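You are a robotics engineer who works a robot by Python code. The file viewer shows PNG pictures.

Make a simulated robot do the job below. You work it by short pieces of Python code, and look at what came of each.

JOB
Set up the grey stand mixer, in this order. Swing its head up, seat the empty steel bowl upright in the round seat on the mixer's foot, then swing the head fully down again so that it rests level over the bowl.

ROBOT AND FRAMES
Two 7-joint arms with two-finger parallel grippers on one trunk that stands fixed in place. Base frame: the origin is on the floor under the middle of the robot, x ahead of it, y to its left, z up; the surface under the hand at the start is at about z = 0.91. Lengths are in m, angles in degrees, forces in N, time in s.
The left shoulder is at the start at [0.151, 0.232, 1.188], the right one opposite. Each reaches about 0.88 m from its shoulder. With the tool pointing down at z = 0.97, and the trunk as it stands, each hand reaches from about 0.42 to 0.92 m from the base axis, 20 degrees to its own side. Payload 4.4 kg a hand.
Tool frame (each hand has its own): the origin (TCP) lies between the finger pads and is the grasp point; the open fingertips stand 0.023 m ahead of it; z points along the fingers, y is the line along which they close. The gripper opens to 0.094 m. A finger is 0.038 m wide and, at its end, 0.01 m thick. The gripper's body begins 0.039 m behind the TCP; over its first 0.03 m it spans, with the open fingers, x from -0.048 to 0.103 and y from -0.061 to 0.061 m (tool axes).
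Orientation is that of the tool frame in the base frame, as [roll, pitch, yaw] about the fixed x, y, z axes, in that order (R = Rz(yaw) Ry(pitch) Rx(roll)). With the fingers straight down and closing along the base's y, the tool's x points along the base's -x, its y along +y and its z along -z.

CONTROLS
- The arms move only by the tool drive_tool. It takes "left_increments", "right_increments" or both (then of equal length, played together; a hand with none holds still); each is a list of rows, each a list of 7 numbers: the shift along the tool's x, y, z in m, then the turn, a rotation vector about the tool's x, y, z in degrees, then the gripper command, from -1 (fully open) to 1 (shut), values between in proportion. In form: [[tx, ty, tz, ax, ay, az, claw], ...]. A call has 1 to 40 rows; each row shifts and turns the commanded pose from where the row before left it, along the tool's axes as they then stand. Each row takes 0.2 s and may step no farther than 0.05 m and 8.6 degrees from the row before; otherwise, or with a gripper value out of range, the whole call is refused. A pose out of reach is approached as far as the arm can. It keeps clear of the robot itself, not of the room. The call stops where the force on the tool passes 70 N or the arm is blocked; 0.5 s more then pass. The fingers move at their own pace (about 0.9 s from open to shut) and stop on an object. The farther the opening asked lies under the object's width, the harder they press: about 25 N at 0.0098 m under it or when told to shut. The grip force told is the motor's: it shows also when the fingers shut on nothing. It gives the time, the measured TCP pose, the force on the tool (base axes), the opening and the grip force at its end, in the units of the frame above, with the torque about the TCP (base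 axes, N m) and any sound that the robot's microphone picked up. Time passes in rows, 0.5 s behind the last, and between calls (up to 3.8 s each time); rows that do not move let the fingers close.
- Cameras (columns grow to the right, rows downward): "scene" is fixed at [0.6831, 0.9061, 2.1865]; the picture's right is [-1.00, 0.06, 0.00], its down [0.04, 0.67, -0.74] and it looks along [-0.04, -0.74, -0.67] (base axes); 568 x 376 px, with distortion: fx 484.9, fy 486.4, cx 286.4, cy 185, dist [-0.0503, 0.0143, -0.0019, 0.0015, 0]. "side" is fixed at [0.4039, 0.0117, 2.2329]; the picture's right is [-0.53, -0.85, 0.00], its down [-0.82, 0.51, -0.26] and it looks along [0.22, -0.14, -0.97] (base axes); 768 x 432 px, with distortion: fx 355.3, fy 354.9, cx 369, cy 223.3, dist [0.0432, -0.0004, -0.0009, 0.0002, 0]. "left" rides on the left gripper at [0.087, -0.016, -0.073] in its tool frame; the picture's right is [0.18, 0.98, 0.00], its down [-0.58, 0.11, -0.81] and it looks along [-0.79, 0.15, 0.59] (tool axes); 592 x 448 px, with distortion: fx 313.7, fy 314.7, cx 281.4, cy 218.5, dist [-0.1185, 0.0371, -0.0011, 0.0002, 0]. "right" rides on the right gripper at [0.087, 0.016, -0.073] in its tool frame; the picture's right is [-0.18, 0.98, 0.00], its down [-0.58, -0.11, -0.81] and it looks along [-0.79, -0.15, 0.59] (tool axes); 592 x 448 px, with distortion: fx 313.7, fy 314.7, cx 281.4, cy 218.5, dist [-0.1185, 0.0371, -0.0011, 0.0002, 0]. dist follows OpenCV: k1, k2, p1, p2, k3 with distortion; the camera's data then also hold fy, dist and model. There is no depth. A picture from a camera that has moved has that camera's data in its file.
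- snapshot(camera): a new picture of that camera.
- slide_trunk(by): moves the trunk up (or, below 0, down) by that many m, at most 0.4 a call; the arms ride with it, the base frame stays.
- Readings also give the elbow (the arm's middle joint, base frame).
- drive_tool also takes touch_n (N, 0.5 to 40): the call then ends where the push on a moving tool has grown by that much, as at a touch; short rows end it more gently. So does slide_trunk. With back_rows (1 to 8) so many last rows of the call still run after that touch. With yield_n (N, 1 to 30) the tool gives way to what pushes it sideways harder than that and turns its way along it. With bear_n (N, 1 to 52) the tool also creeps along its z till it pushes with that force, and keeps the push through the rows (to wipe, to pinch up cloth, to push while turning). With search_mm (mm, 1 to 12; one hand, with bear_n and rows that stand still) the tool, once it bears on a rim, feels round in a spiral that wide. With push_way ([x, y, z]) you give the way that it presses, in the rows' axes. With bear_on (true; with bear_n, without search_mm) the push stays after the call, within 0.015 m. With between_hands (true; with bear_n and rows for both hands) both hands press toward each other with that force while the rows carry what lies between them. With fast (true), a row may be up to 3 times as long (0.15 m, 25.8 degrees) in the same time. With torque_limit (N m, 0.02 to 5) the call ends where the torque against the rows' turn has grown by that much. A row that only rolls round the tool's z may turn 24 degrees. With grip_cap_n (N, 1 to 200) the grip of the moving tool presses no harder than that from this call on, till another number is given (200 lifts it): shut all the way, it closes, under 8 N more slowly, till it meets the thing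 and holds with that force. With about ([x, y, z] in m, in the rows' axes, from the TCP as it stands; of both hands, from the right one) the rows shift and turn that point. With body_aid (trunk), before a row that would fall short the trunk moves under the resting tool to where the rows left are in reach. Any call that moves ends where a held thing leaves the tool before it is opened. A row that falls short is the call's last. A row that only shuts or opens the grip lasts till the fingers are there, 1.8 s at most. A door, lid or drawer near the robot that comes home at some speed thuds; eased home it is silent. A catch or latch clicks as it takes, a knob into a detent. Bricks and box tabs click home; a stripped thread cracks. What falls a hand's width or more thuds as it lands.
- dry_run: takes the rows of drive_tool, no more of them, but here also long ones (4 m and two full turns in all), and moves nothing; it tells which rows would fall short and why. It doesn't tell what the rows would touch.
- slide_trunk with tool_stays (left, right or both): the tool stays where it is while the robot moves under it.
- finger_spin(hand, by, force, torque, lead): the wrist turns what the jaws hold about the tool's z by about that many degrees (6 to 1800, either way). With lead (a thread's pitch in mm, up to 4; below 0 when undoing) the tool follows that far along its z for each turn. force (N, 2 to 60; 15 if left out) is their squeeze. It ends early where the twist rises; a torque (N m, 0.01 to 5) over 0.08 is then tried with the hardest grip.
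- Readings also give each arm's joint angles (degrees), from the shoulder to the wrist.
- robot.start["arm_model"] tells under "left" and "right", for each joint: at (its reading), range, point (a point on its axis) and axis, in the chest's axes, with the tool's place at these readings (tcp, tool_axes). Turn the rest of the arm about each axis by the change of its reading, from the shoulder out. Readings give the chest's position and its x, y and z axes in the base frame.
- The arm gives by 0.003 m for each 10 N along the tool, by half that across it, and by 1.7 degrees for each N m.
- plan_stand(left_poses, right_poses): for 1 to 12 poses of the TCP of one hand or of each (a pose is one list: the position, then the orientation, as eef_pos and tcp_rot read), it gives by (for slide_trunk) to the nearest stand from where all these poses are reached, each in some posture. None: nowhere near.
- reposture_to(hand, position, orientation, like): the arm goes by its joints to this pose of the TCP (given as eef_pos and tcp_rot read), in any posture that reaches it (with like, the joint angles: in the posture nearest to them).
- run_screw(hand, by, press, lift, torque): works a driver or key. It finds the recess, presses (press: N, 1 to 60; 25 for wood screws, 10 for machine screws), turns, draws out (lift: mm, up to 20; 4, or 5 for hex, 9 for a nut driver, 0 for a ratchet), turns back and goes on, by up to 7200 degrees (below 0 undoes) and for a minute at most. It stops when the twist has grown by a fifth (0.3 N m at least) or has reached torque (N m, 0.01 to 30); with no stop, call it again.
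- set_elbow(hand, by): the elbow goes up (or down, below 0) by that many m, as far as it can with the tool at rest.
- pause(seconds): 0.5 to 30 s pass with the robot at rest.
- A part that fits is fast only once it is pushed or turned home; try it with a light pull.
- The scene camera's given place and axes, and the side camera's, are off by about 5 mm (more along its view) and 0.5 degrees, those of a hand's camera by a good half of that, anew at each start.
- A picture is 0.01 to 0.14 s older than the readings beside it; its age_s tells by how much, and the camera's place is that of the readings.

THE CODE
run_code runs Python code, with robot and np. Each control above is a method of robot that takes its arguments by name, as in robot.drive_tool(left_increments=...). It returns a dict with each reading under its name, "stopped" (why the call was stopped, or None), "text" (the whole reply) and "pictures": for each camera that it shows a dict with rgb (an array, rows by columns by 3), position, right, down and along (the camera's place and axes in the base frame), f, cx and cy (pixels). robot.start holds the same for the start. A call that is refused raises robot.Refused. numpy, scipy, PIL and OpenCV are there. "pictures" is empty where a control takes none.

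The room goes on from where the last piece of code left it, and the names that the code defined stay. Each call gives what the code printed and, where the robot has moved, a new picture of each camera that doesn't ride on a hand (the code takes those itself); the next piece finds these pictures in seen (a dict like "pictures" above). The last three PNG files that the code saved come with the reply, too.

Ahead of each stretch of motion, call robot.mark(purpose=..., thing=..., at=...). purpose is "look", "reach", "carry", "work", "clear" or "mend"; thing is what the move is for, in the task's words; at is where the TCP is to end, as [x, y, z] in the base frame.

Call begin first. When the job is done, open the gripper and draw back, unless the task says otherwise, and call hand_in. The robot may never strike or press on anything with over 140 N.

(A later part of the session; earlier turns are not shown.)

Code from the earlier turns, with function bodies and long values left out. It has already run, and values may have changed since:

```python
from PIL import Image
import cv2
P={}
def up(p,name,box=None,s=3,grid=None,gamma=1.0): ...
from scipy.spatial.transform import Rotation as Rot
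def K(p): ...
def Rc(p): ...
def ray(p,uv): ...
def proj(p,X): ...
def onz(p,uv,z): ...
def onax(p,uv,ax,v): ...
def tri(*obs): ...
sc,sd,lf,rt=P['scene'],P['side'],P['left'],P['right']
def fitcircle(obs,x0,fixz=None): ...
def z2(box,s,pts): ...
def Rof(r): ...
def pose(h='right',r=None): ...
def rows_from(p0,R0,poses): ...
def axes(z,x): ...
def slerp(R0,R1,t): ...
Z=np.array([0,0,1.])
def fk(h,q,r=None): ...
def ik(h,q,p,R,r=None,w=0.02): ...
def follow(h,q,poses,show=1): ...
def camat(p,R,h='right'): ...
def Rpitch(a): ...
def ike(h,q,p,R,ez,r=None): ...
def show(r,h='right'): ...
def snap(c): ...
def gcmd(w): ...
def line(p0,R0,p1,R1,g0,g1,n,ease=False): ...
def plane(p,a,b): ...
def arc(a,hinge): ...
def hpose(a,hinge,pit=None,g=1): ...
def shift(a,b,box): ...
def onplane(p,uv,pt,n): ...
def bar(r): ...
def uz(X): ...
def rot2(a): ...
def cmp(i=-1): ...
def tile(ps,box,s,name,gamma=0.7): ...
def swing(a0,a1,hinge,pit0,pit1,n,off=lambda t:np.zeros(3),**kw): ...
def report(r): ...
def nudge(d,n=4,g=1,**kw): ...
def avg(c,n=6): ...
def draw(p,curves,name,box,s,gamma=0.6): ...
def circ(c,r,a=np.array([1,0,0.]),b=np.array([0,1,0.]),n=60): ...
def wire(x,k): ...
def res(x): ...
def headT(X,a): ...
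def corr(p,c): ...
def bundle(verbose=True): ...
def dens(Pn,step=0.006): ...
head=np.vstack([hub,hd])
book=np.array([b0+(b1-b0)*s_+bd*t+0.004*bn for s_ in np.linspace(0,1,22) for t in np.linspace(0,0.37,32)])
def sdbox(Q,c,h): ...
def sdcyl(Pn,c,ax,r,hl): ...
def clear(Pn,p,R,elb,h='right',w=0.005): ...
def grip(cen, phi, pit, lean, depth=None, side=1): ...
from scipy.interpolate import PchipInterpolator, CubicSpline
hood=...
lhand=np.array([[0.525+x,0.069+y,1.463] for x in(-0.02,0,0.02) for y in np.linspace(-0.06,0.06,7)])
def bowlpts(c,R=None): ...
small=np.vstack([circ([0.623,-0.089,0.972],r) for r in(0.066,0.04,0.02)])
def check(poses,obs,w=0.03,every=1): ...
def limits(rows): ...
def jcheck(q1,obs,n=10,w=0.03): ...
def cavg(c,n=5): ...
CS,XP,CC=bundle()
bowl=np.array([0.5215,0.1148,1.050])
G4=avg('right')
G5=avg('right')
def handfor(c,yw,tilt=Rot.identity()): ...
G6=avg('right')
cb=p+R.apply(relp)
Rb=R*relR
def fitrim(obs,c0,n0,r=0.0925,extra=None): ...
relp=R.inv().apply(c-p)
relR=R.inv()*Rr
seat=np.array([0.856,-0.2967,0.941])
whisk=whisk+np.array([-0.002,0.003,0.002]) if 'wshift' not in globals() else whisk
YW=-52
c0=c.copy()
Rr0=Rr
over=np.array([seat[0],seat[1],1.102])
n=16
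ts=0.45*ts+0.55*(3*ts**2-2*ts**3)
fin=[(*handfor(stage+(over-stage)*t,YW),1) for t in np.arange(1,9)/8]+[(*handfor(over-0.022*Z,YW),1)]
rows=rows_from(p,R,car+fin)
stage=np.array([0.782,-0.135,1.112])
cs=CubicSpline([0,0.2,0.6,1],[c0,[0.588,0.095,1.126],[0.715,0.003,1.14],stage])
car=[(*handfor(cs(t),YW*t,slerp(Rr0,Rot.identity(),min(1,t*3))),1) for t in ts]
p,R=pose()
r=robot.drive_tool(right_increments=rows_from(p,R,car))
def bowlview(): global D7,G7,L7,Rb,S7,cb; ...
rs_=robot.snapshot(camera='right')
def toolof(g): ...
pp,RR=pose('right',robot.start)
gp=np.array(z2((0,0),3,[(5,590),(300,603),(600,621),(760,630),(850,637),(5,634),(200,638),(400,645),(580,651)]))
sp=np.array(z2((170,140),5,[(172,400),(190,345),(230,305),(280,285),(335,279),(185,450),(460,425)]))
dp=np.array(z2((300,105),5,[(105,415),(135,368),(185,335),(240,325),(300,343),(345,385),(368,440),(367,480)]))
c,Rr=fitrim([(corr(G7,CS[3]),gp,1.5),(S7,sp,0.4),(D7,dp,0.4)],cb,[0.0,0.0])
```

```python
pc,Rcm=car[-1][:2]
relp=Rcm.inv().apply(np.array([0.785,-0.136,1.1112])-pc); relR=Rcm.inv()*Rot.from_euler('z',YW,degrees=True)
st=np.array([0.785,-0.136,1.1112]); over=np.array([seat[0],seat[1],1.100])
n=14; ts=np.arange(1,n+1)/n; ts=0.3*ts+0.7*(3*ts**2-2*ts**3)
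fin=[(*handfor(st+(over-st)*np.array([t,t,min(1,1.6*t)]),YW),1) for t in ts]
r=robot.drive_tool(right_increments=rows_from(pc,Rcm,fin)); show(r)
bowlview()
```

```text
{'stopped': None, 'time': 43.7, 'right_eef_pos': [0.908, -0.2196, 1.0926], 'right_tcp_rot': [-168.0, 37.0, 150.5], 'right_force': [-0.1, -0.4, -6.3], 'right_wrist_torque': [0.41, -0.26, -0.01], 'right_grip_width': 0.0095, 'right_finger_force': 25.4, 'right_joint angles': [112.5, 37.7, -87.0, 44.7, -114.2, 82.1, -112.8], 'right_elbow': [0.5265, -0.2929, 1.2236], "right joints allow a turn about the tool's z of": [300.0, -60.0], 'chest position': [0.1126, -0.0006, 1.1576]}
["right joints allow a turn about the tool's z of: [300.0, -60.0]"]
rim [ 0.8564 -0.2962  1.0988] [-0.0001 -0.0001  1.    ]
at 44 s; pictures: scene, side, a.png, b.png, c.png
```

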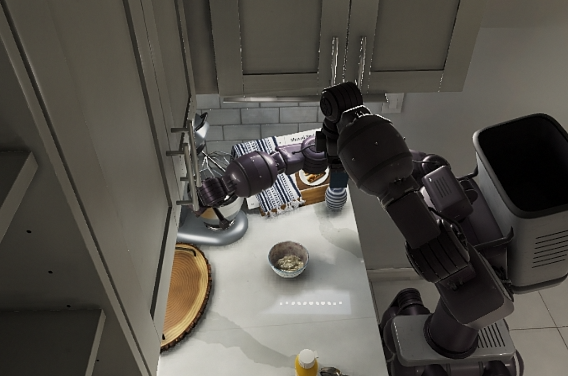

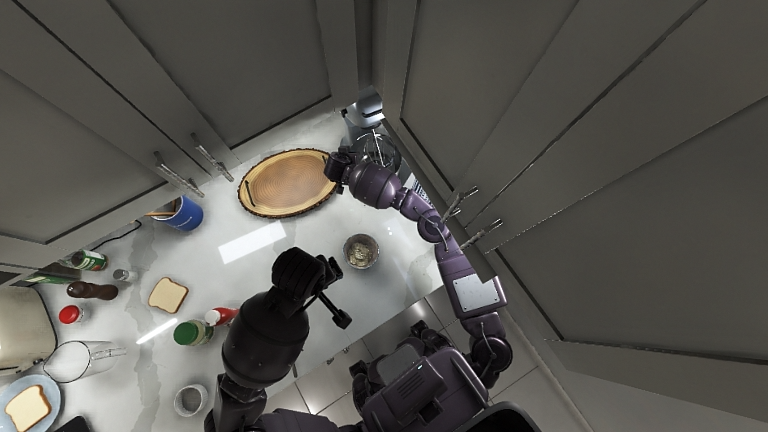

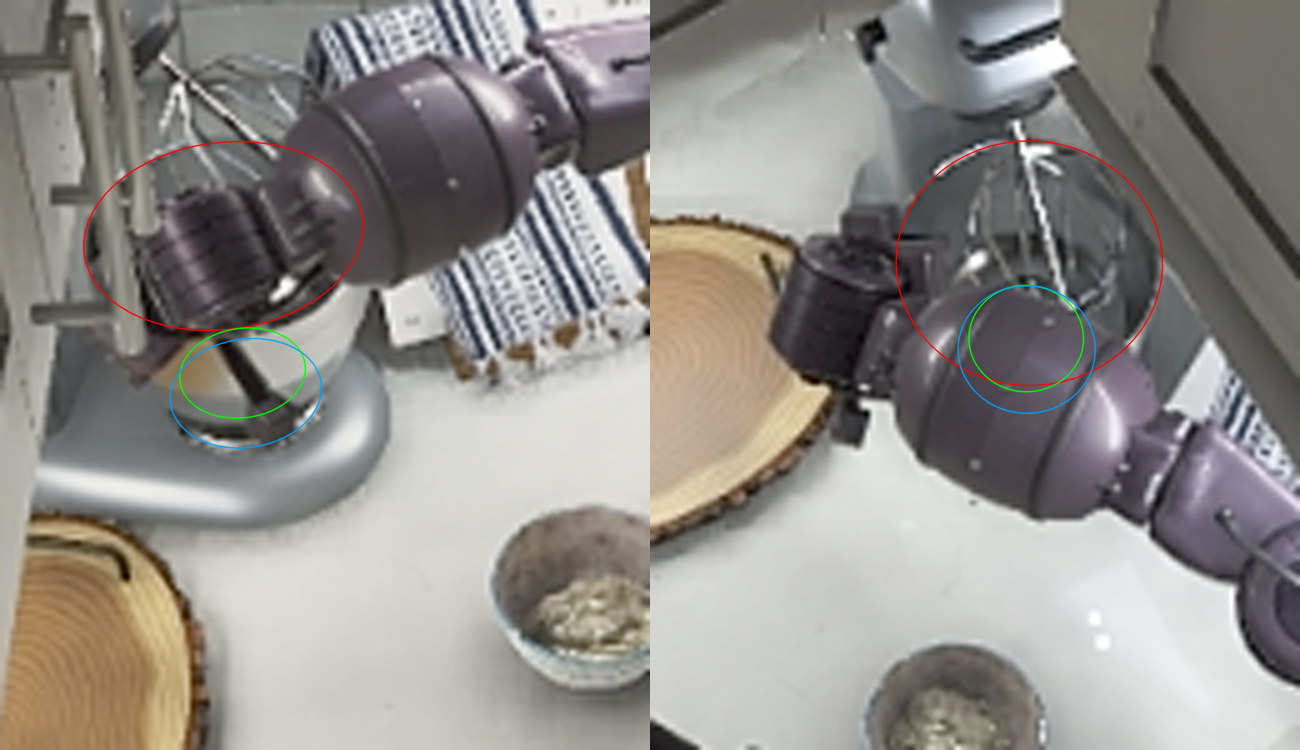

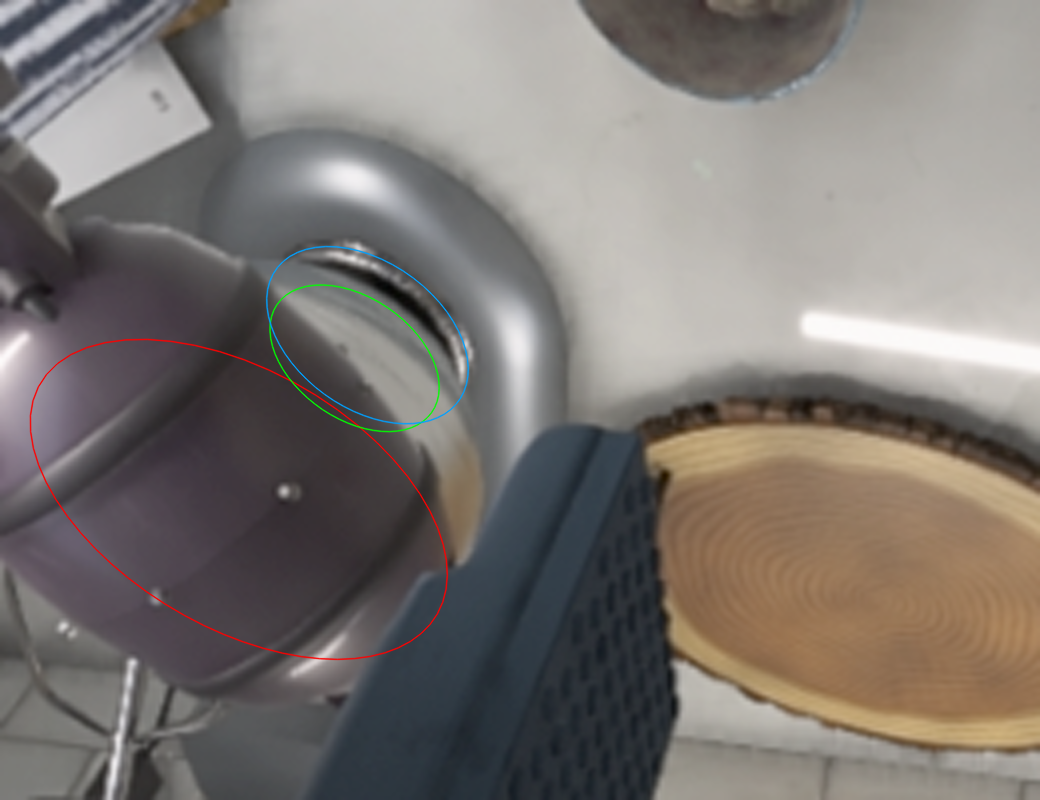

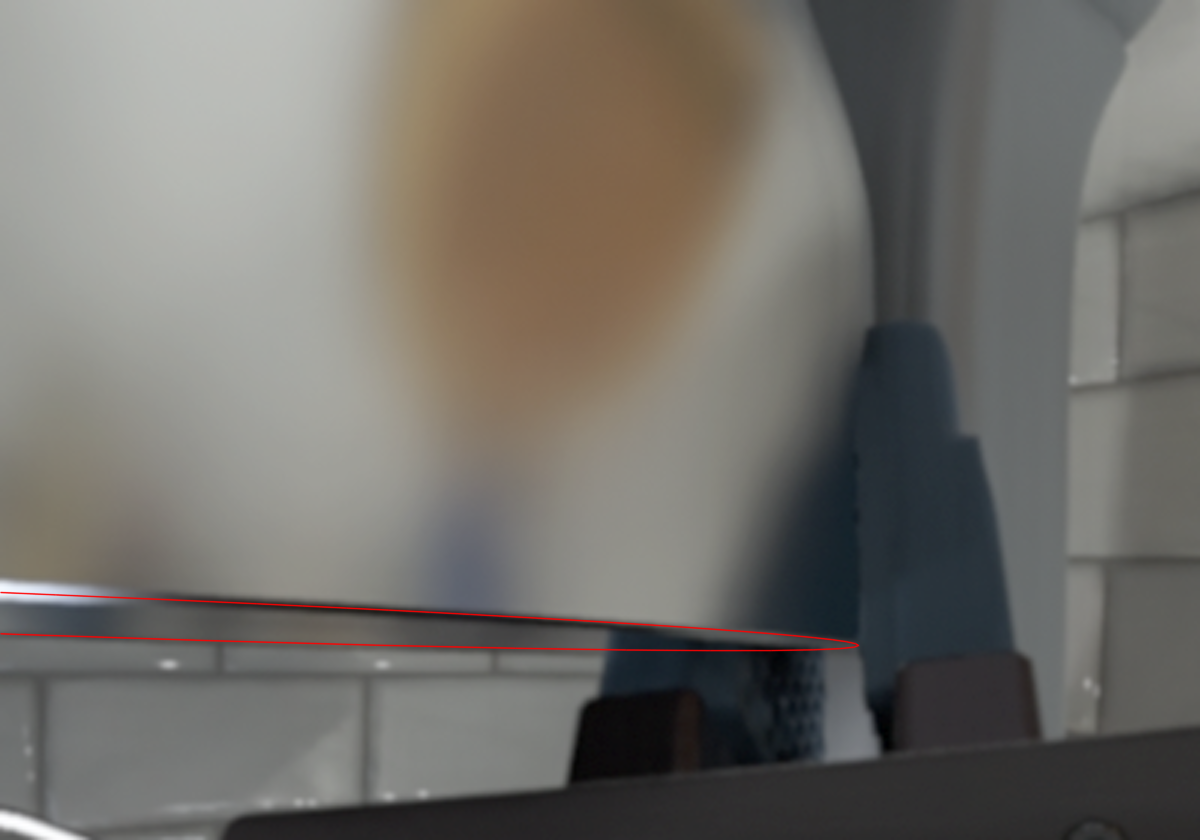

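```python
p,R=pose()
r=nudge([0,0,-0.028],12,touch_n=3.5); show(r)
bowlview()
```

```text
{'stopped': "stopped in row 8 (right hand): the force on the tool changed by as much as was asked; the commanded pose now lies on the row's line, as far along as the tool got", 'time': 45.9, 'right_eef_pos': [0.9081, -0.2196, 1.0789], 'right_tcp_rot': [-167.8, 36.8, 150.5], 'right_force': [-0.6, 0.5, -4.1], 'right_wrist_torque': [0.39, -0.3, -0.02], 'right_grip_width': 0.0092, 'right_finger_force': 25.3, 'right_joint angles': [111.5, 37.5, -87.3, 45.0, -114.5, 81.4, -112.0], 'right_elbow': [0.531, -0.2922, 1.2159], "right joints allow a turn about the tool's z of": [300.0, -60.0], 'chest position': [0.1126, -0.0005, 1.1574]}
["right joints allow a turn about the tool's z of: [300.0, -60.0]", "stopped in row 8 (right hand): the force on the tool changed by as much as was asked; the commanded pose now lies on the row's line, as far along as the tool got"]
rim [ 0.8564 -0.2961  1.0854] [0.0043 0.0006 1.    ]
at 46 s; pictures: scene, side, a.png, b.png, c.png
```

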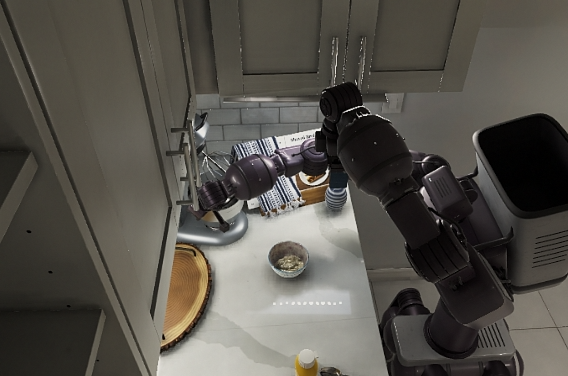

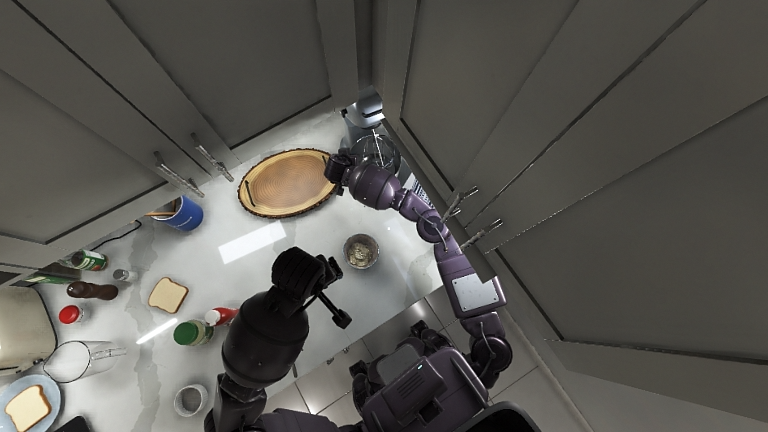

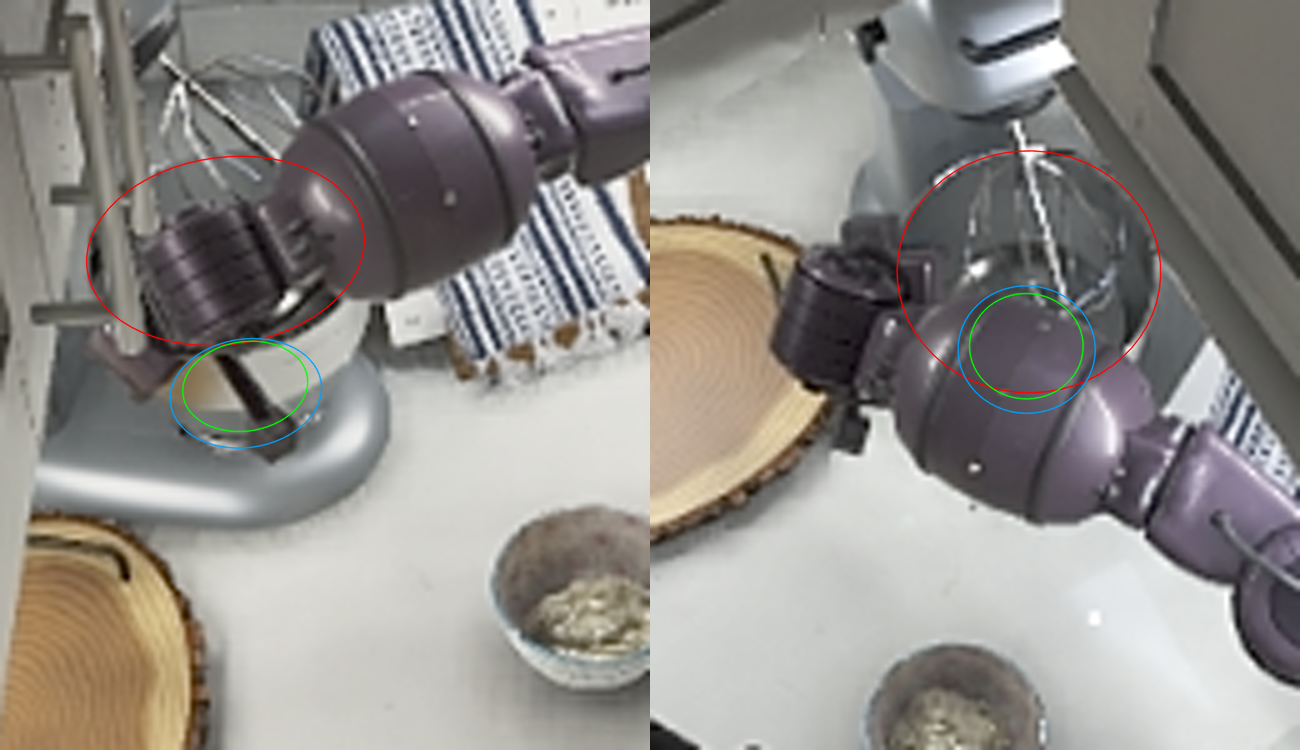

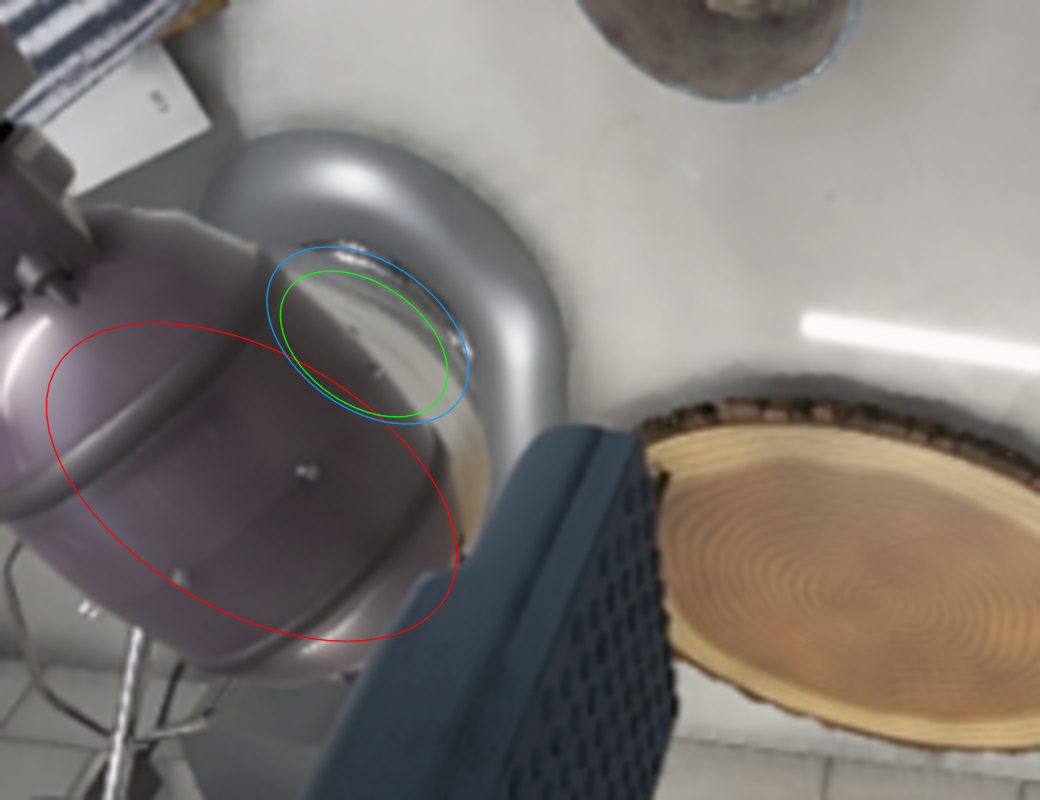

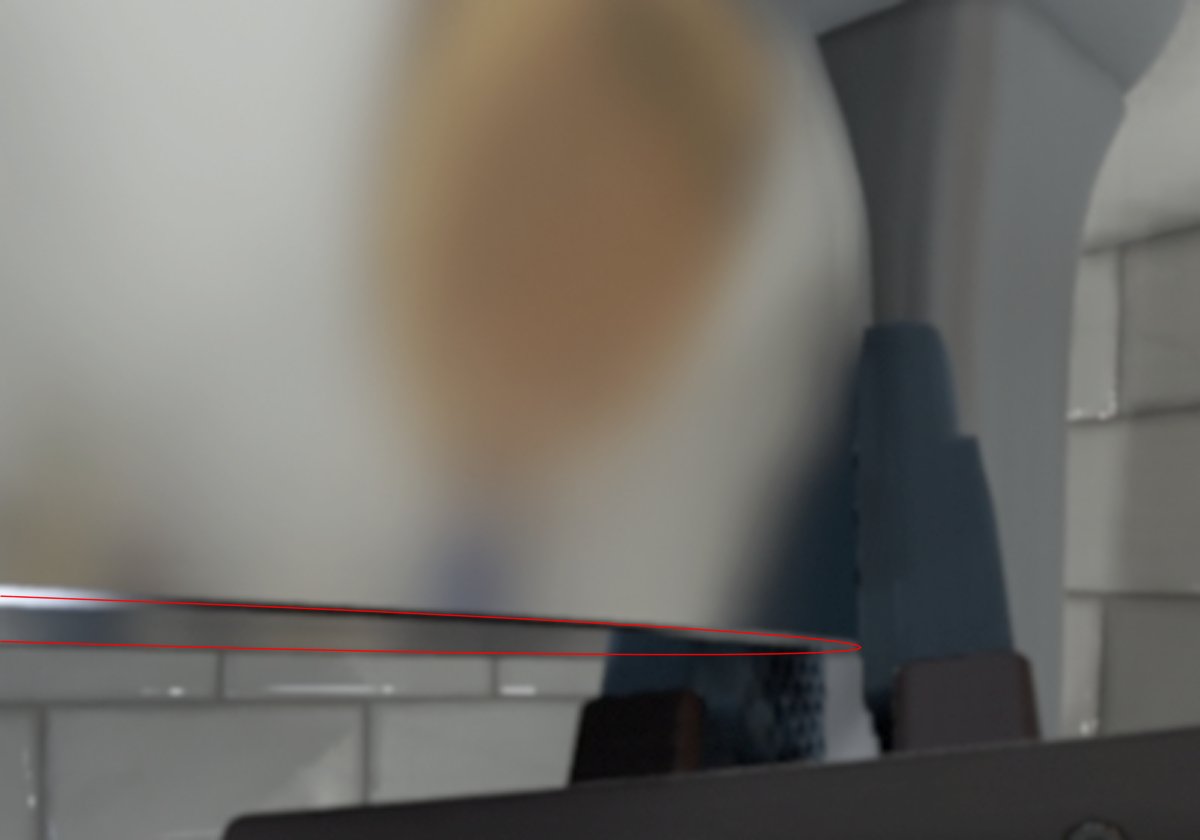

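```python
p,R=pose(); dl=R.inv().apply([0,0,-0.003])/3
r=robot.drive_tool(right_increments=[[*map(float,dl),0,0,0,1]]*3+[[0,0,0,0,0,0,1]]*3); show(r)
Gprev=G7
bowlview()
```

```text
{'stopped': None, 'time': 47.2, 'right_eef_pos': [0.9063, -0.219, 1.0779], 'right_tcp_rot': [-167.6, 37.0, 150.7], 'right_force': [2.3, 2.0, 2.5], 'right_mean force': [2.39, 1.44, 2.6], 'right_wrist_torque': [0.33, -0.18, 0.01], 'right_grip_width': 0.0093, 'right_finger_force': 25.0, 'right_joint angles': [111.4, 37.2, -87.4, 44.9, -114.6, 81.3, -112.0], 'right_elbow': [0.5304, -0.2893, 1.2125], "right joints allow a turn about the tool's z of": [300.0, -60.0], 'chest position': [0.112, -0.0003, 1.1577]}
["right joints allow a turn about the tool's z of: [300.0, -60.0]"]
rim [ 0.8547 -0.2955  1.0846] [0.0026 0.0047 1.    ]
at 47 s; pictures: scene, side, a.png, b.png, c.png
```

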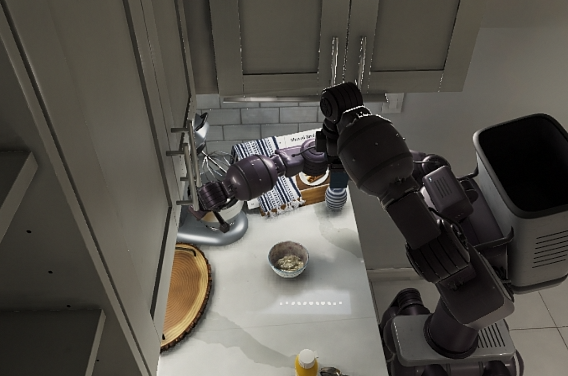

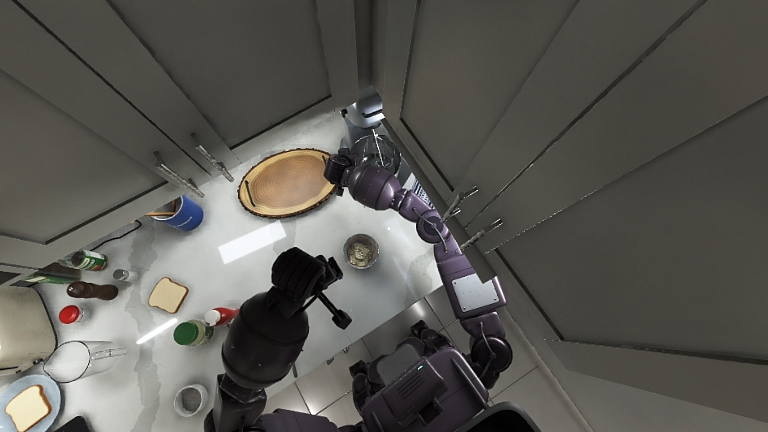

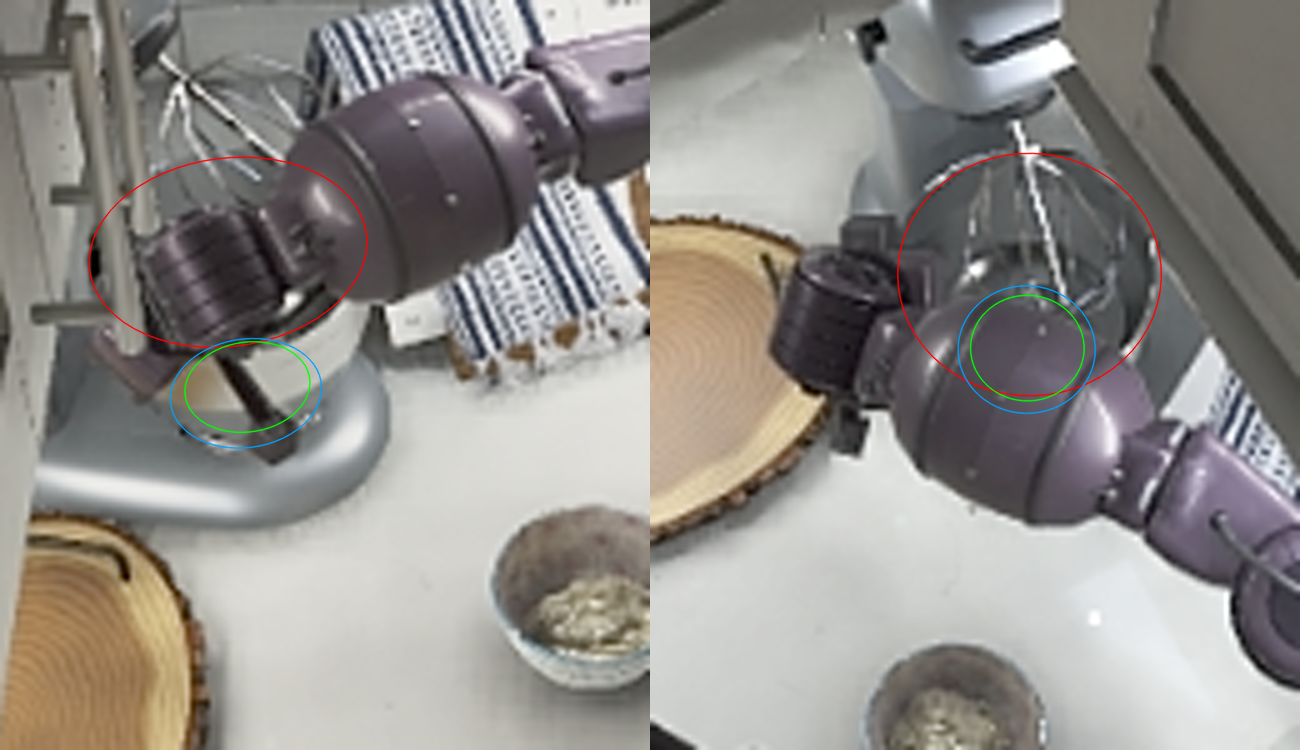

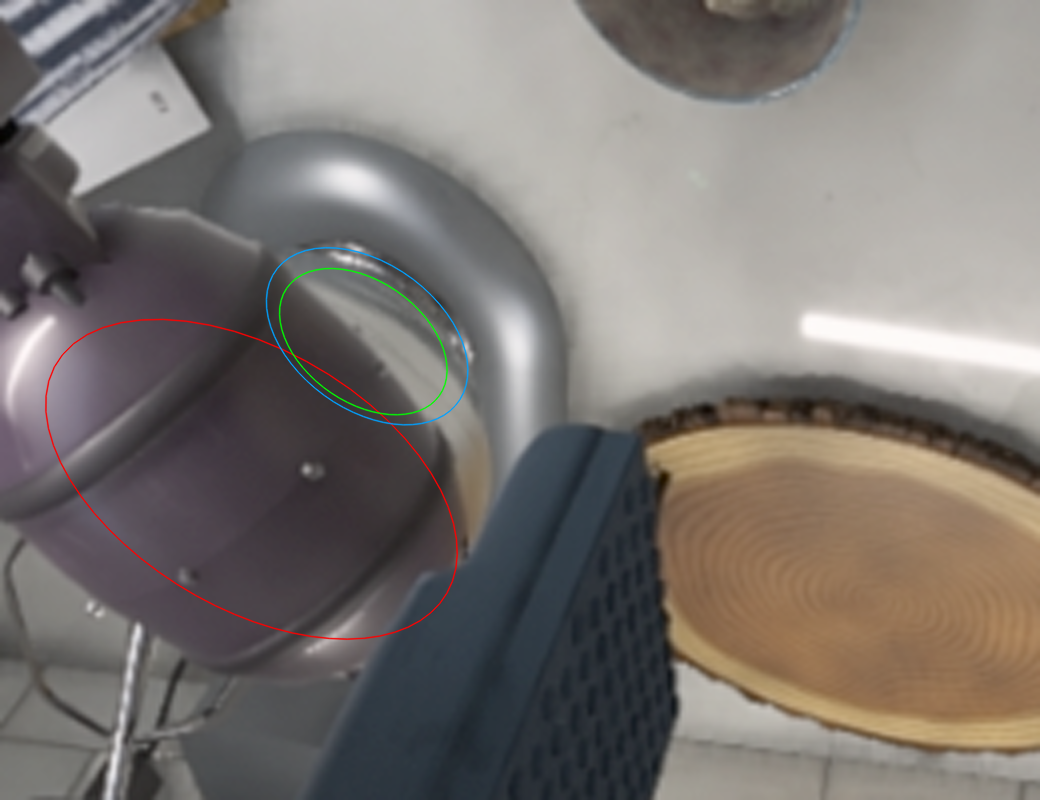

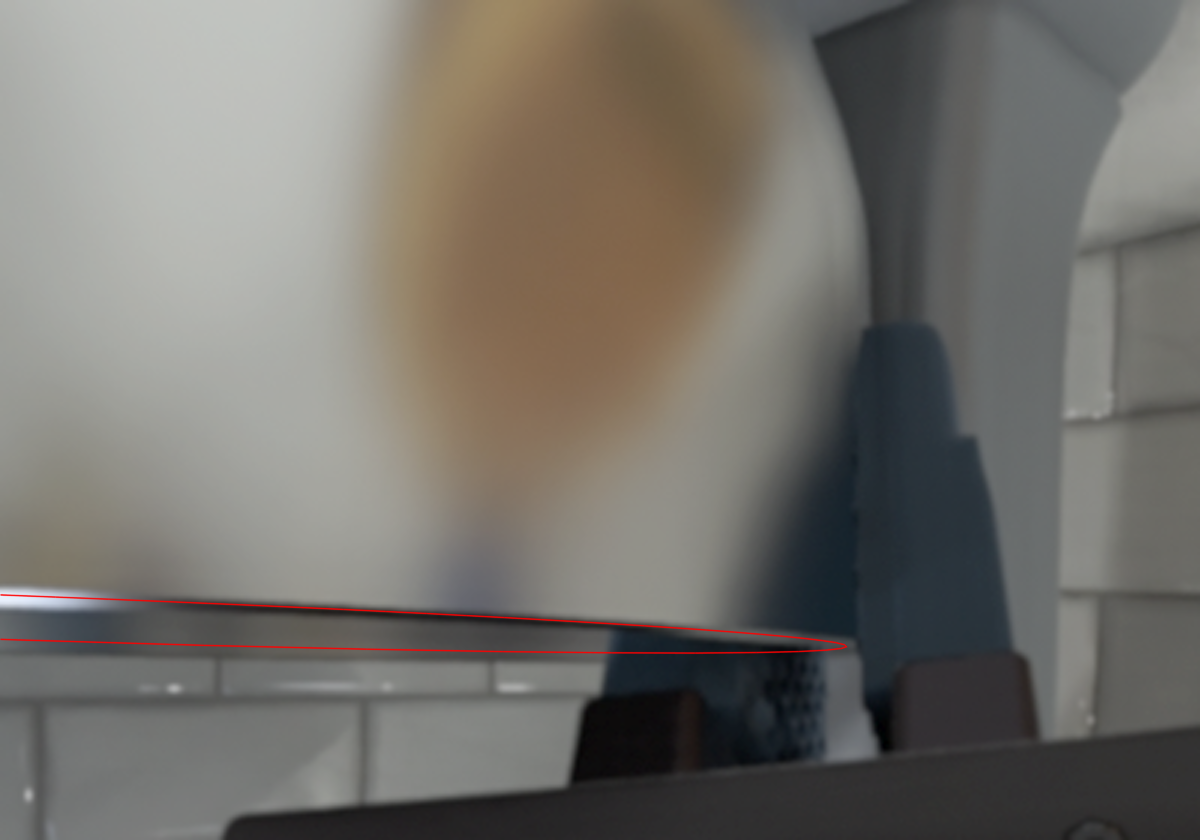

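```python
p,R=pose()
robot.mark(purpose='clear',thing="empty steel bowl",at=(p-0.07*R.apply([0,0,1])).tolist())
r=robot.drive_tool(right_increments=[[0,0,0,0,0,0,gcmd(0.026)]]); show(r)
Gp,Sp,Dp,Lp=G7,S7,D7,L7
bowlview()
```

```text
{'stopped': None, 'time': 49.2, 'right_eef_pos': [0.9063, -0.2191, 1.0777], 'right_tcp_rot': [-167.5, 36.7, 150.7], 'right_force': [0.5, -1.0, 2.0], 'right_mean force': [0.03, -0.78, -0.55], 'right_wrist_torque': [0.03, 0.06, 0.06], 'right_grip_width': 0.0263, 'right_finger_force': 0.4, 'right_joint angles': [111.5, 37.1, -87.4, 44.6, -114.5, 81.4, -112.1], 'right_elbow': [0.5274, -0.2905, 1.2154], "right joints allow a turn about the tool's z of": [300.0, -60.0], 'chest position': [0.112, -0.0006, 1.1577]}
["right joints allow a turn about the tool's z of: [300.0, -60.0]"]
rim [ 0.8546 -0.2956  1.0846] [0.0079 0.0034 1.    ]
at 49 s; pictures: scene, side, a.png, b.png, c.png
```

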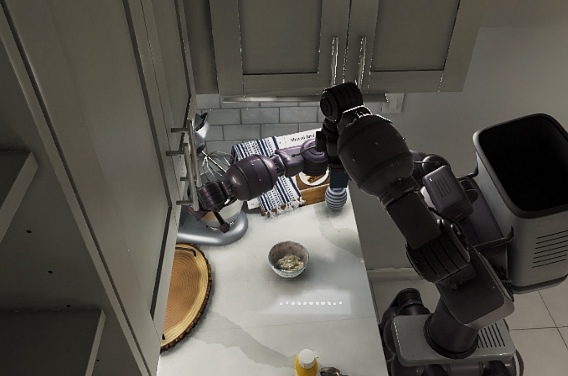

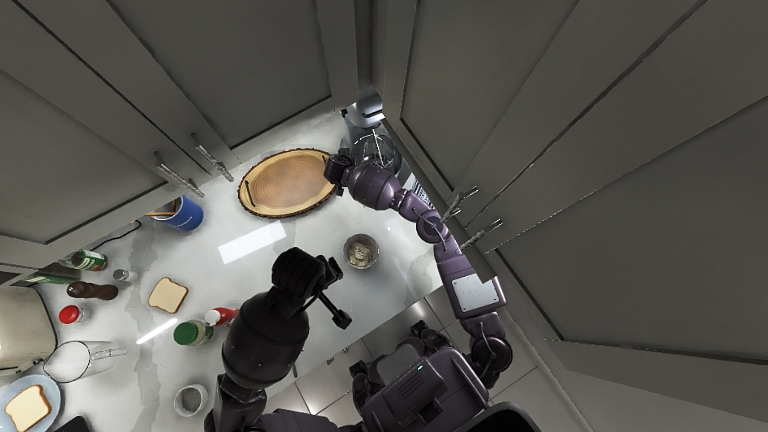

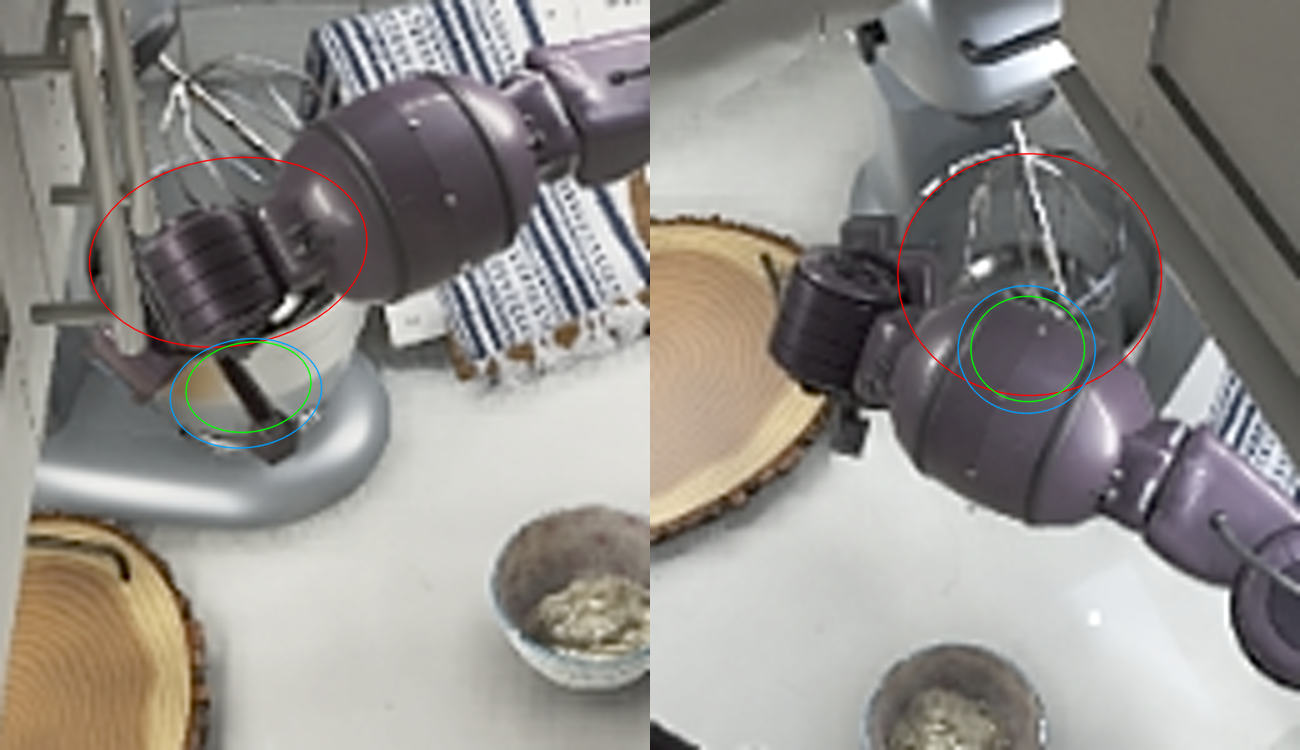

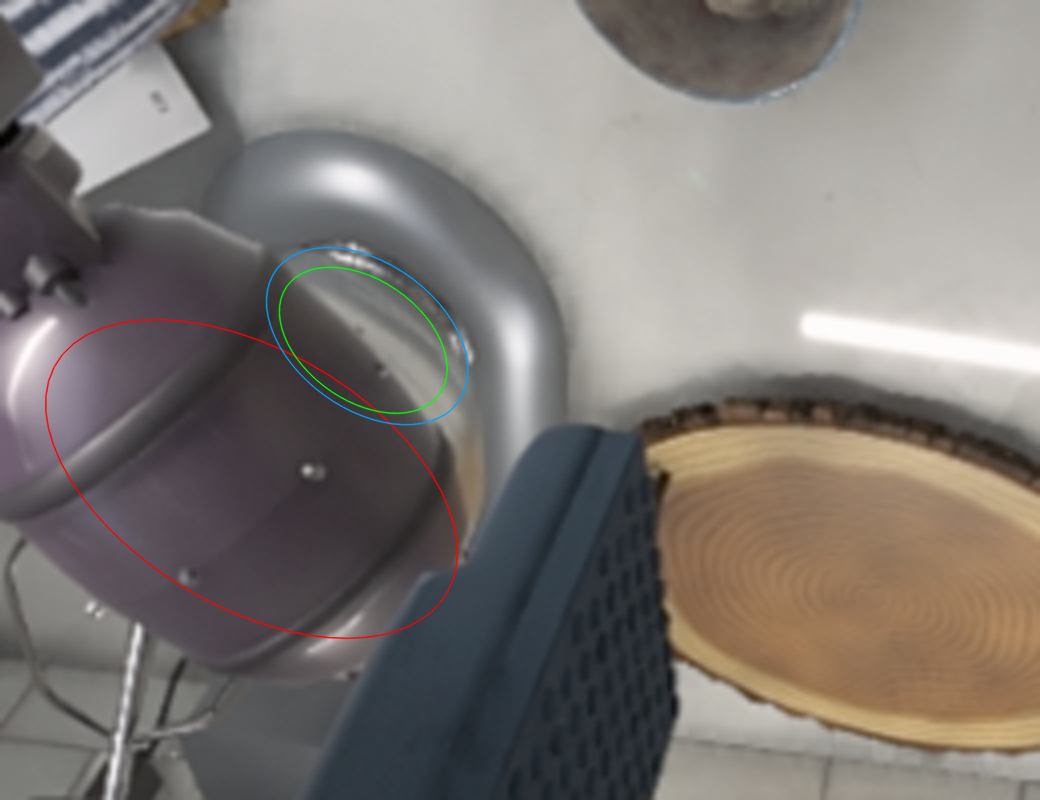

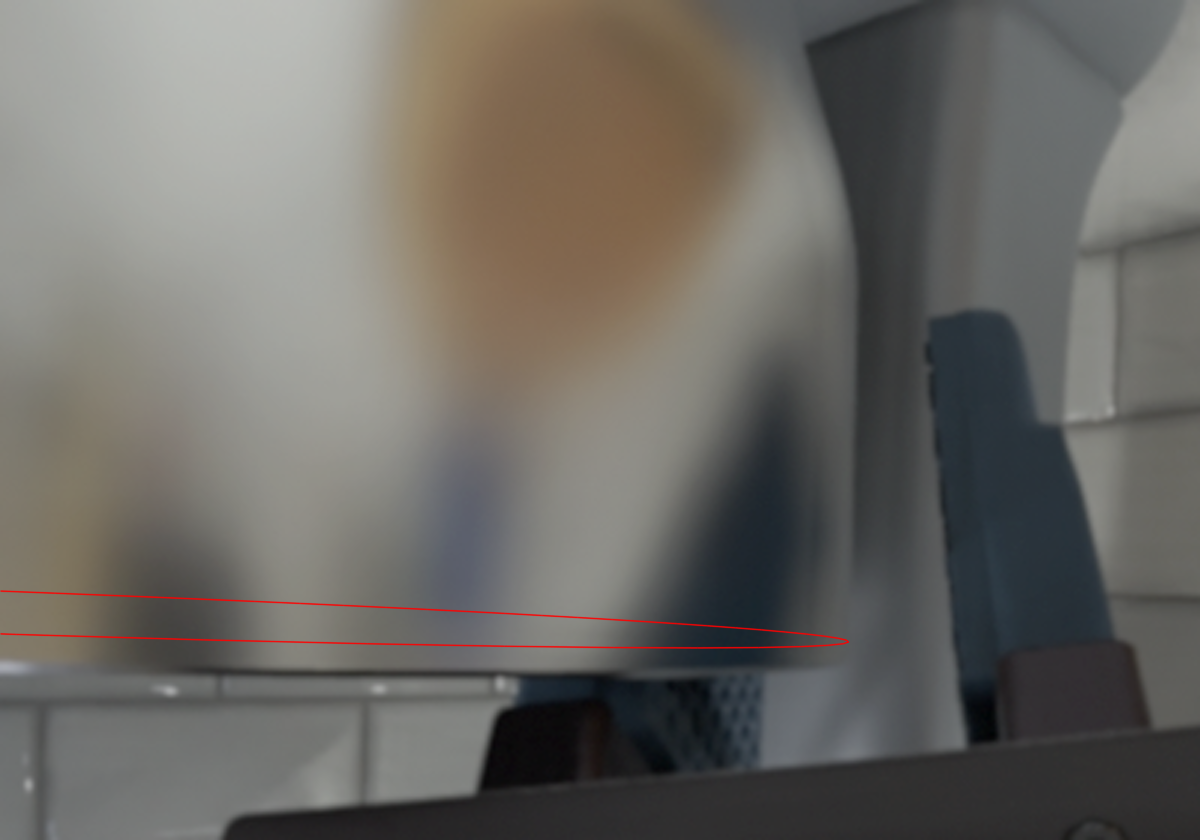

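```python
def edge_rows(g,cols,r0,r1_):
    gr=cv2.GaussianBlur(cv2.cvtColor(g['rgb'],cv2.COLOR_RGB2GRAY).astype(float),(5,1),0)
    return [(c_,r0+int(np.argmin(gr[r0:r1_,c_]))) for c_ in cols]
def rimheights(g,uvs,cen,r=0.0935):
    out=[]
    for uv in uvs:
        o,d=ray(g,uv); oc=o[:2]-cen[:2]; A=d[:2]@d[:2];B=oc@d[:2];C=oc@oc-r*r; disc=max(B*B-A*C,0); t=(-B-np.sqrt(disc))/A; X=o+t*d
        out.append((round(np.degrees(np.arctan2(*(X[:2]-cen[:2])[::-1]))),round(X[2],4)))
    return out
e4=edge_rows(G4,[3,50,100,150],235,258); print(e4, G4['position'],rimheights(G4,e4+[(230,230),(288,220.5)],bowl))
e7=edge_rows(G7,[50,100,150],215,226); print(e7,G7['position'],rimheights(G7,[(3,223.5)]+e7+[(230,224),(282,222)],np.array([0.857,-0.297])))
up(G7,'a.png',(0,170,320,270),4,10,0.6)
tile([Dp,D7],(340,115,415,200),8,'b.png'); tile([Sp,S7],(180,165,255,250),8,'c.png')
```

```text
[(3, 252), (50, 247), (100, 243), (150, 238)] [0.382  0.1895 1.0458] [(159, np.float64(1.0501)), (154, np.float64(1.0499)), (150, np.float64(1.05)), (144, np.float64(1.0499)), (131, np.float64(1.05)), (107, np.float64(1.0497))]
[(50, 215), (100, 224), (150, 224)] [ 0.8266 -0.1364  1.0808] [(108, np.float64(1.0869)), (104, np.float64(1.085)), (98, np.float64(1.0865)), (92, np.float64(1.0864)), (78, np.float64(1.0865)), (55, np.float64(1.0868))]
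at 49 s; pictures: a.png, b.png, c.png
```

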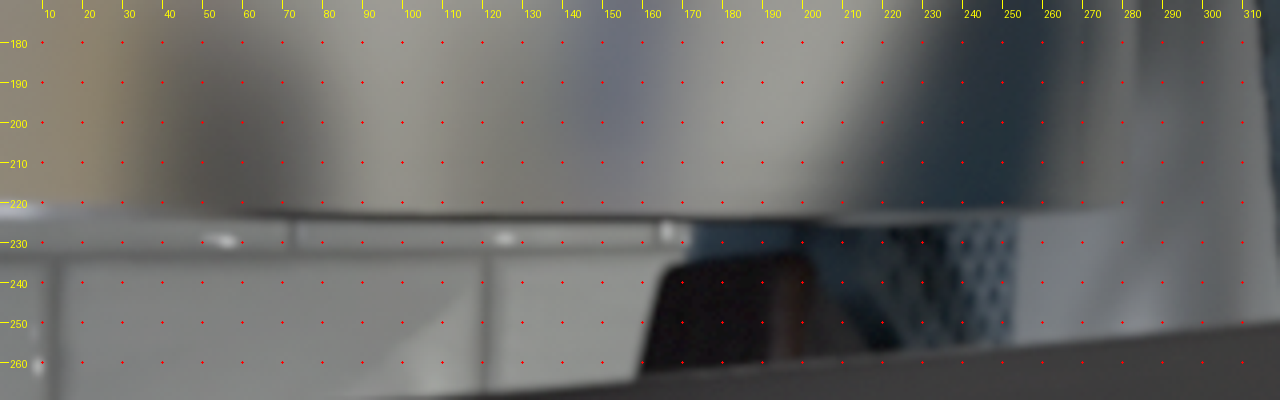

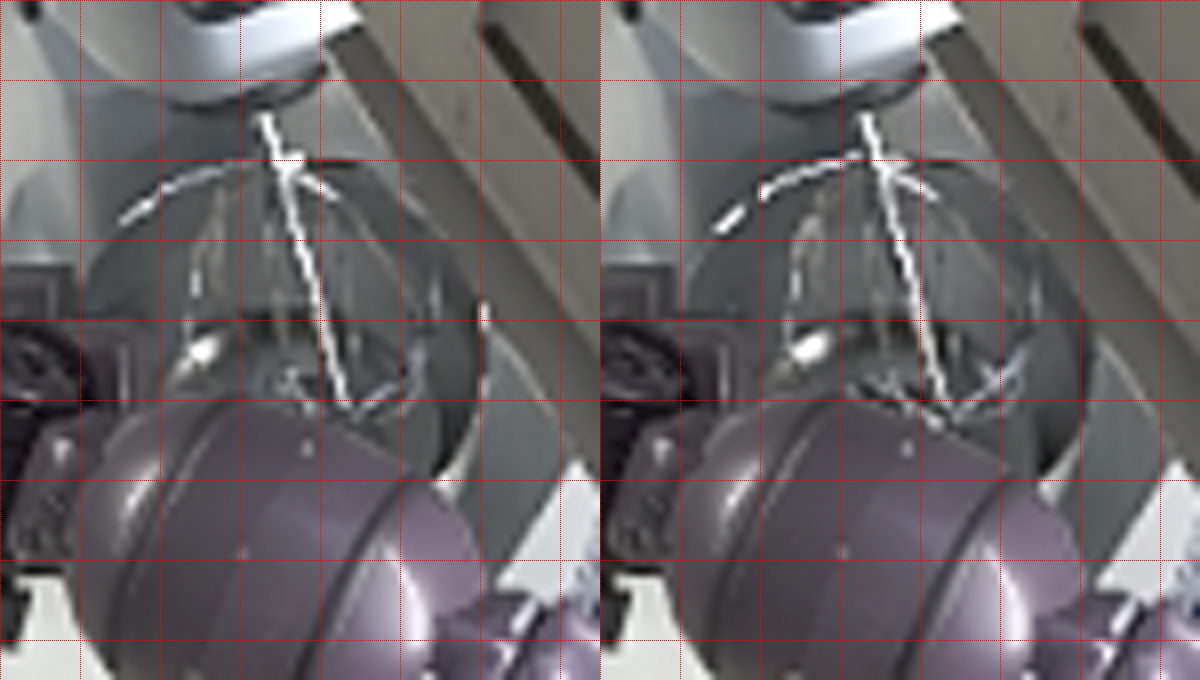

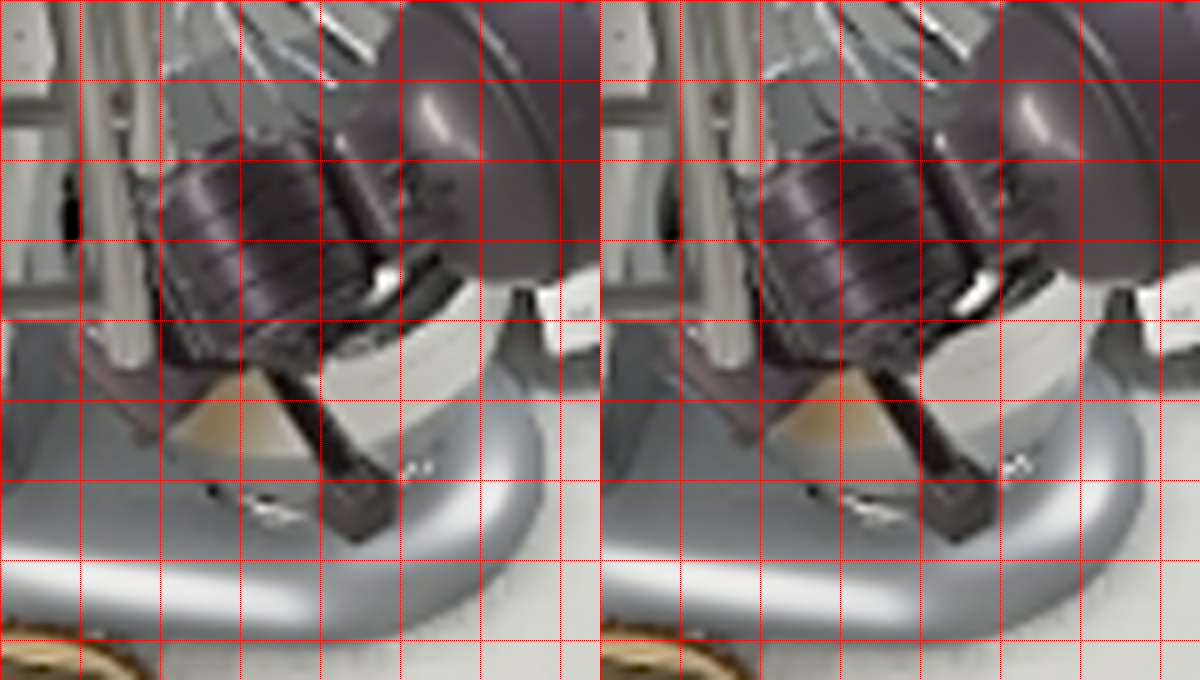

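```python
def sil(g,rows,guess,cen,ztop):
    gr=cv2.GaussianBlur(cv2.cvtColor(g['rgb'],cv2.COLOR_RGB2GRAY).astype(float),(3,5),0); gx=np.abs(np.gradient(gr,axis=1)); out=[]
    for y in rows:
        c0_=int(round(np.interp(y,*guess))); w=gx[y,c0_-4:c0_+5]**3; x=c0_-4+(w*np.arange(9)).sum()/w.sum()
        o,d=ray(g,(x,y)); oc=o[:2]-cen[:2]; t=-(oc@d[:2])/(d[:2]@d[:2]); X=o+t*d; out.append((ztop-X[2],np.linalg.norm(X[:2]-cen[:2])))
    return np.array(out)
A=sil(G4,range(5,215,20),([0,62,125,217],[248,272,280,289]),bowl,1.05)
B=sil(G7,range(5,215,20),([0,16,83,133,221],[263,269,285,285,283]),np.array([0.857,-0.297]),1.0865)
print(np.c_[A,B,B[:,1]-np.interp(B[:,0],A[::-1,0],A[::-1,1])])
```

```text
[[ 0.0962  0.0808  0.0986  0.0779 -0.0029]
 [ 0.0855  0.084   0.0881  0.0812 -0.002 ]
 [ 0.0751  0.0871  0.0778  0.0844 -0.0019]
 [ 0.0653  0.0895  0.0679  0.0872 -0.0017]
 [ 0.0562  0.0908  0.0585  0.0894 -0.001 ]
 [ 0.0476  0.0911  0.0495  0.0902 -0.0009]
 [ 0.0392  0.0911  0.0407  0.0905 -0.0006]
 [ 0.0308  0.0916  0.0319  0.0908 -0.0007]
 [ 0.0224  0.0924  0.0233  0.0912 -0.0011]
 [ 0.0142  0.0927  0.0147  0.0916 -0.001 ]
 [ 0.006   0.093   0.0061  0.0919 -0.0011]]
at 49 s; pictures: none, as the robot has not moved
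```

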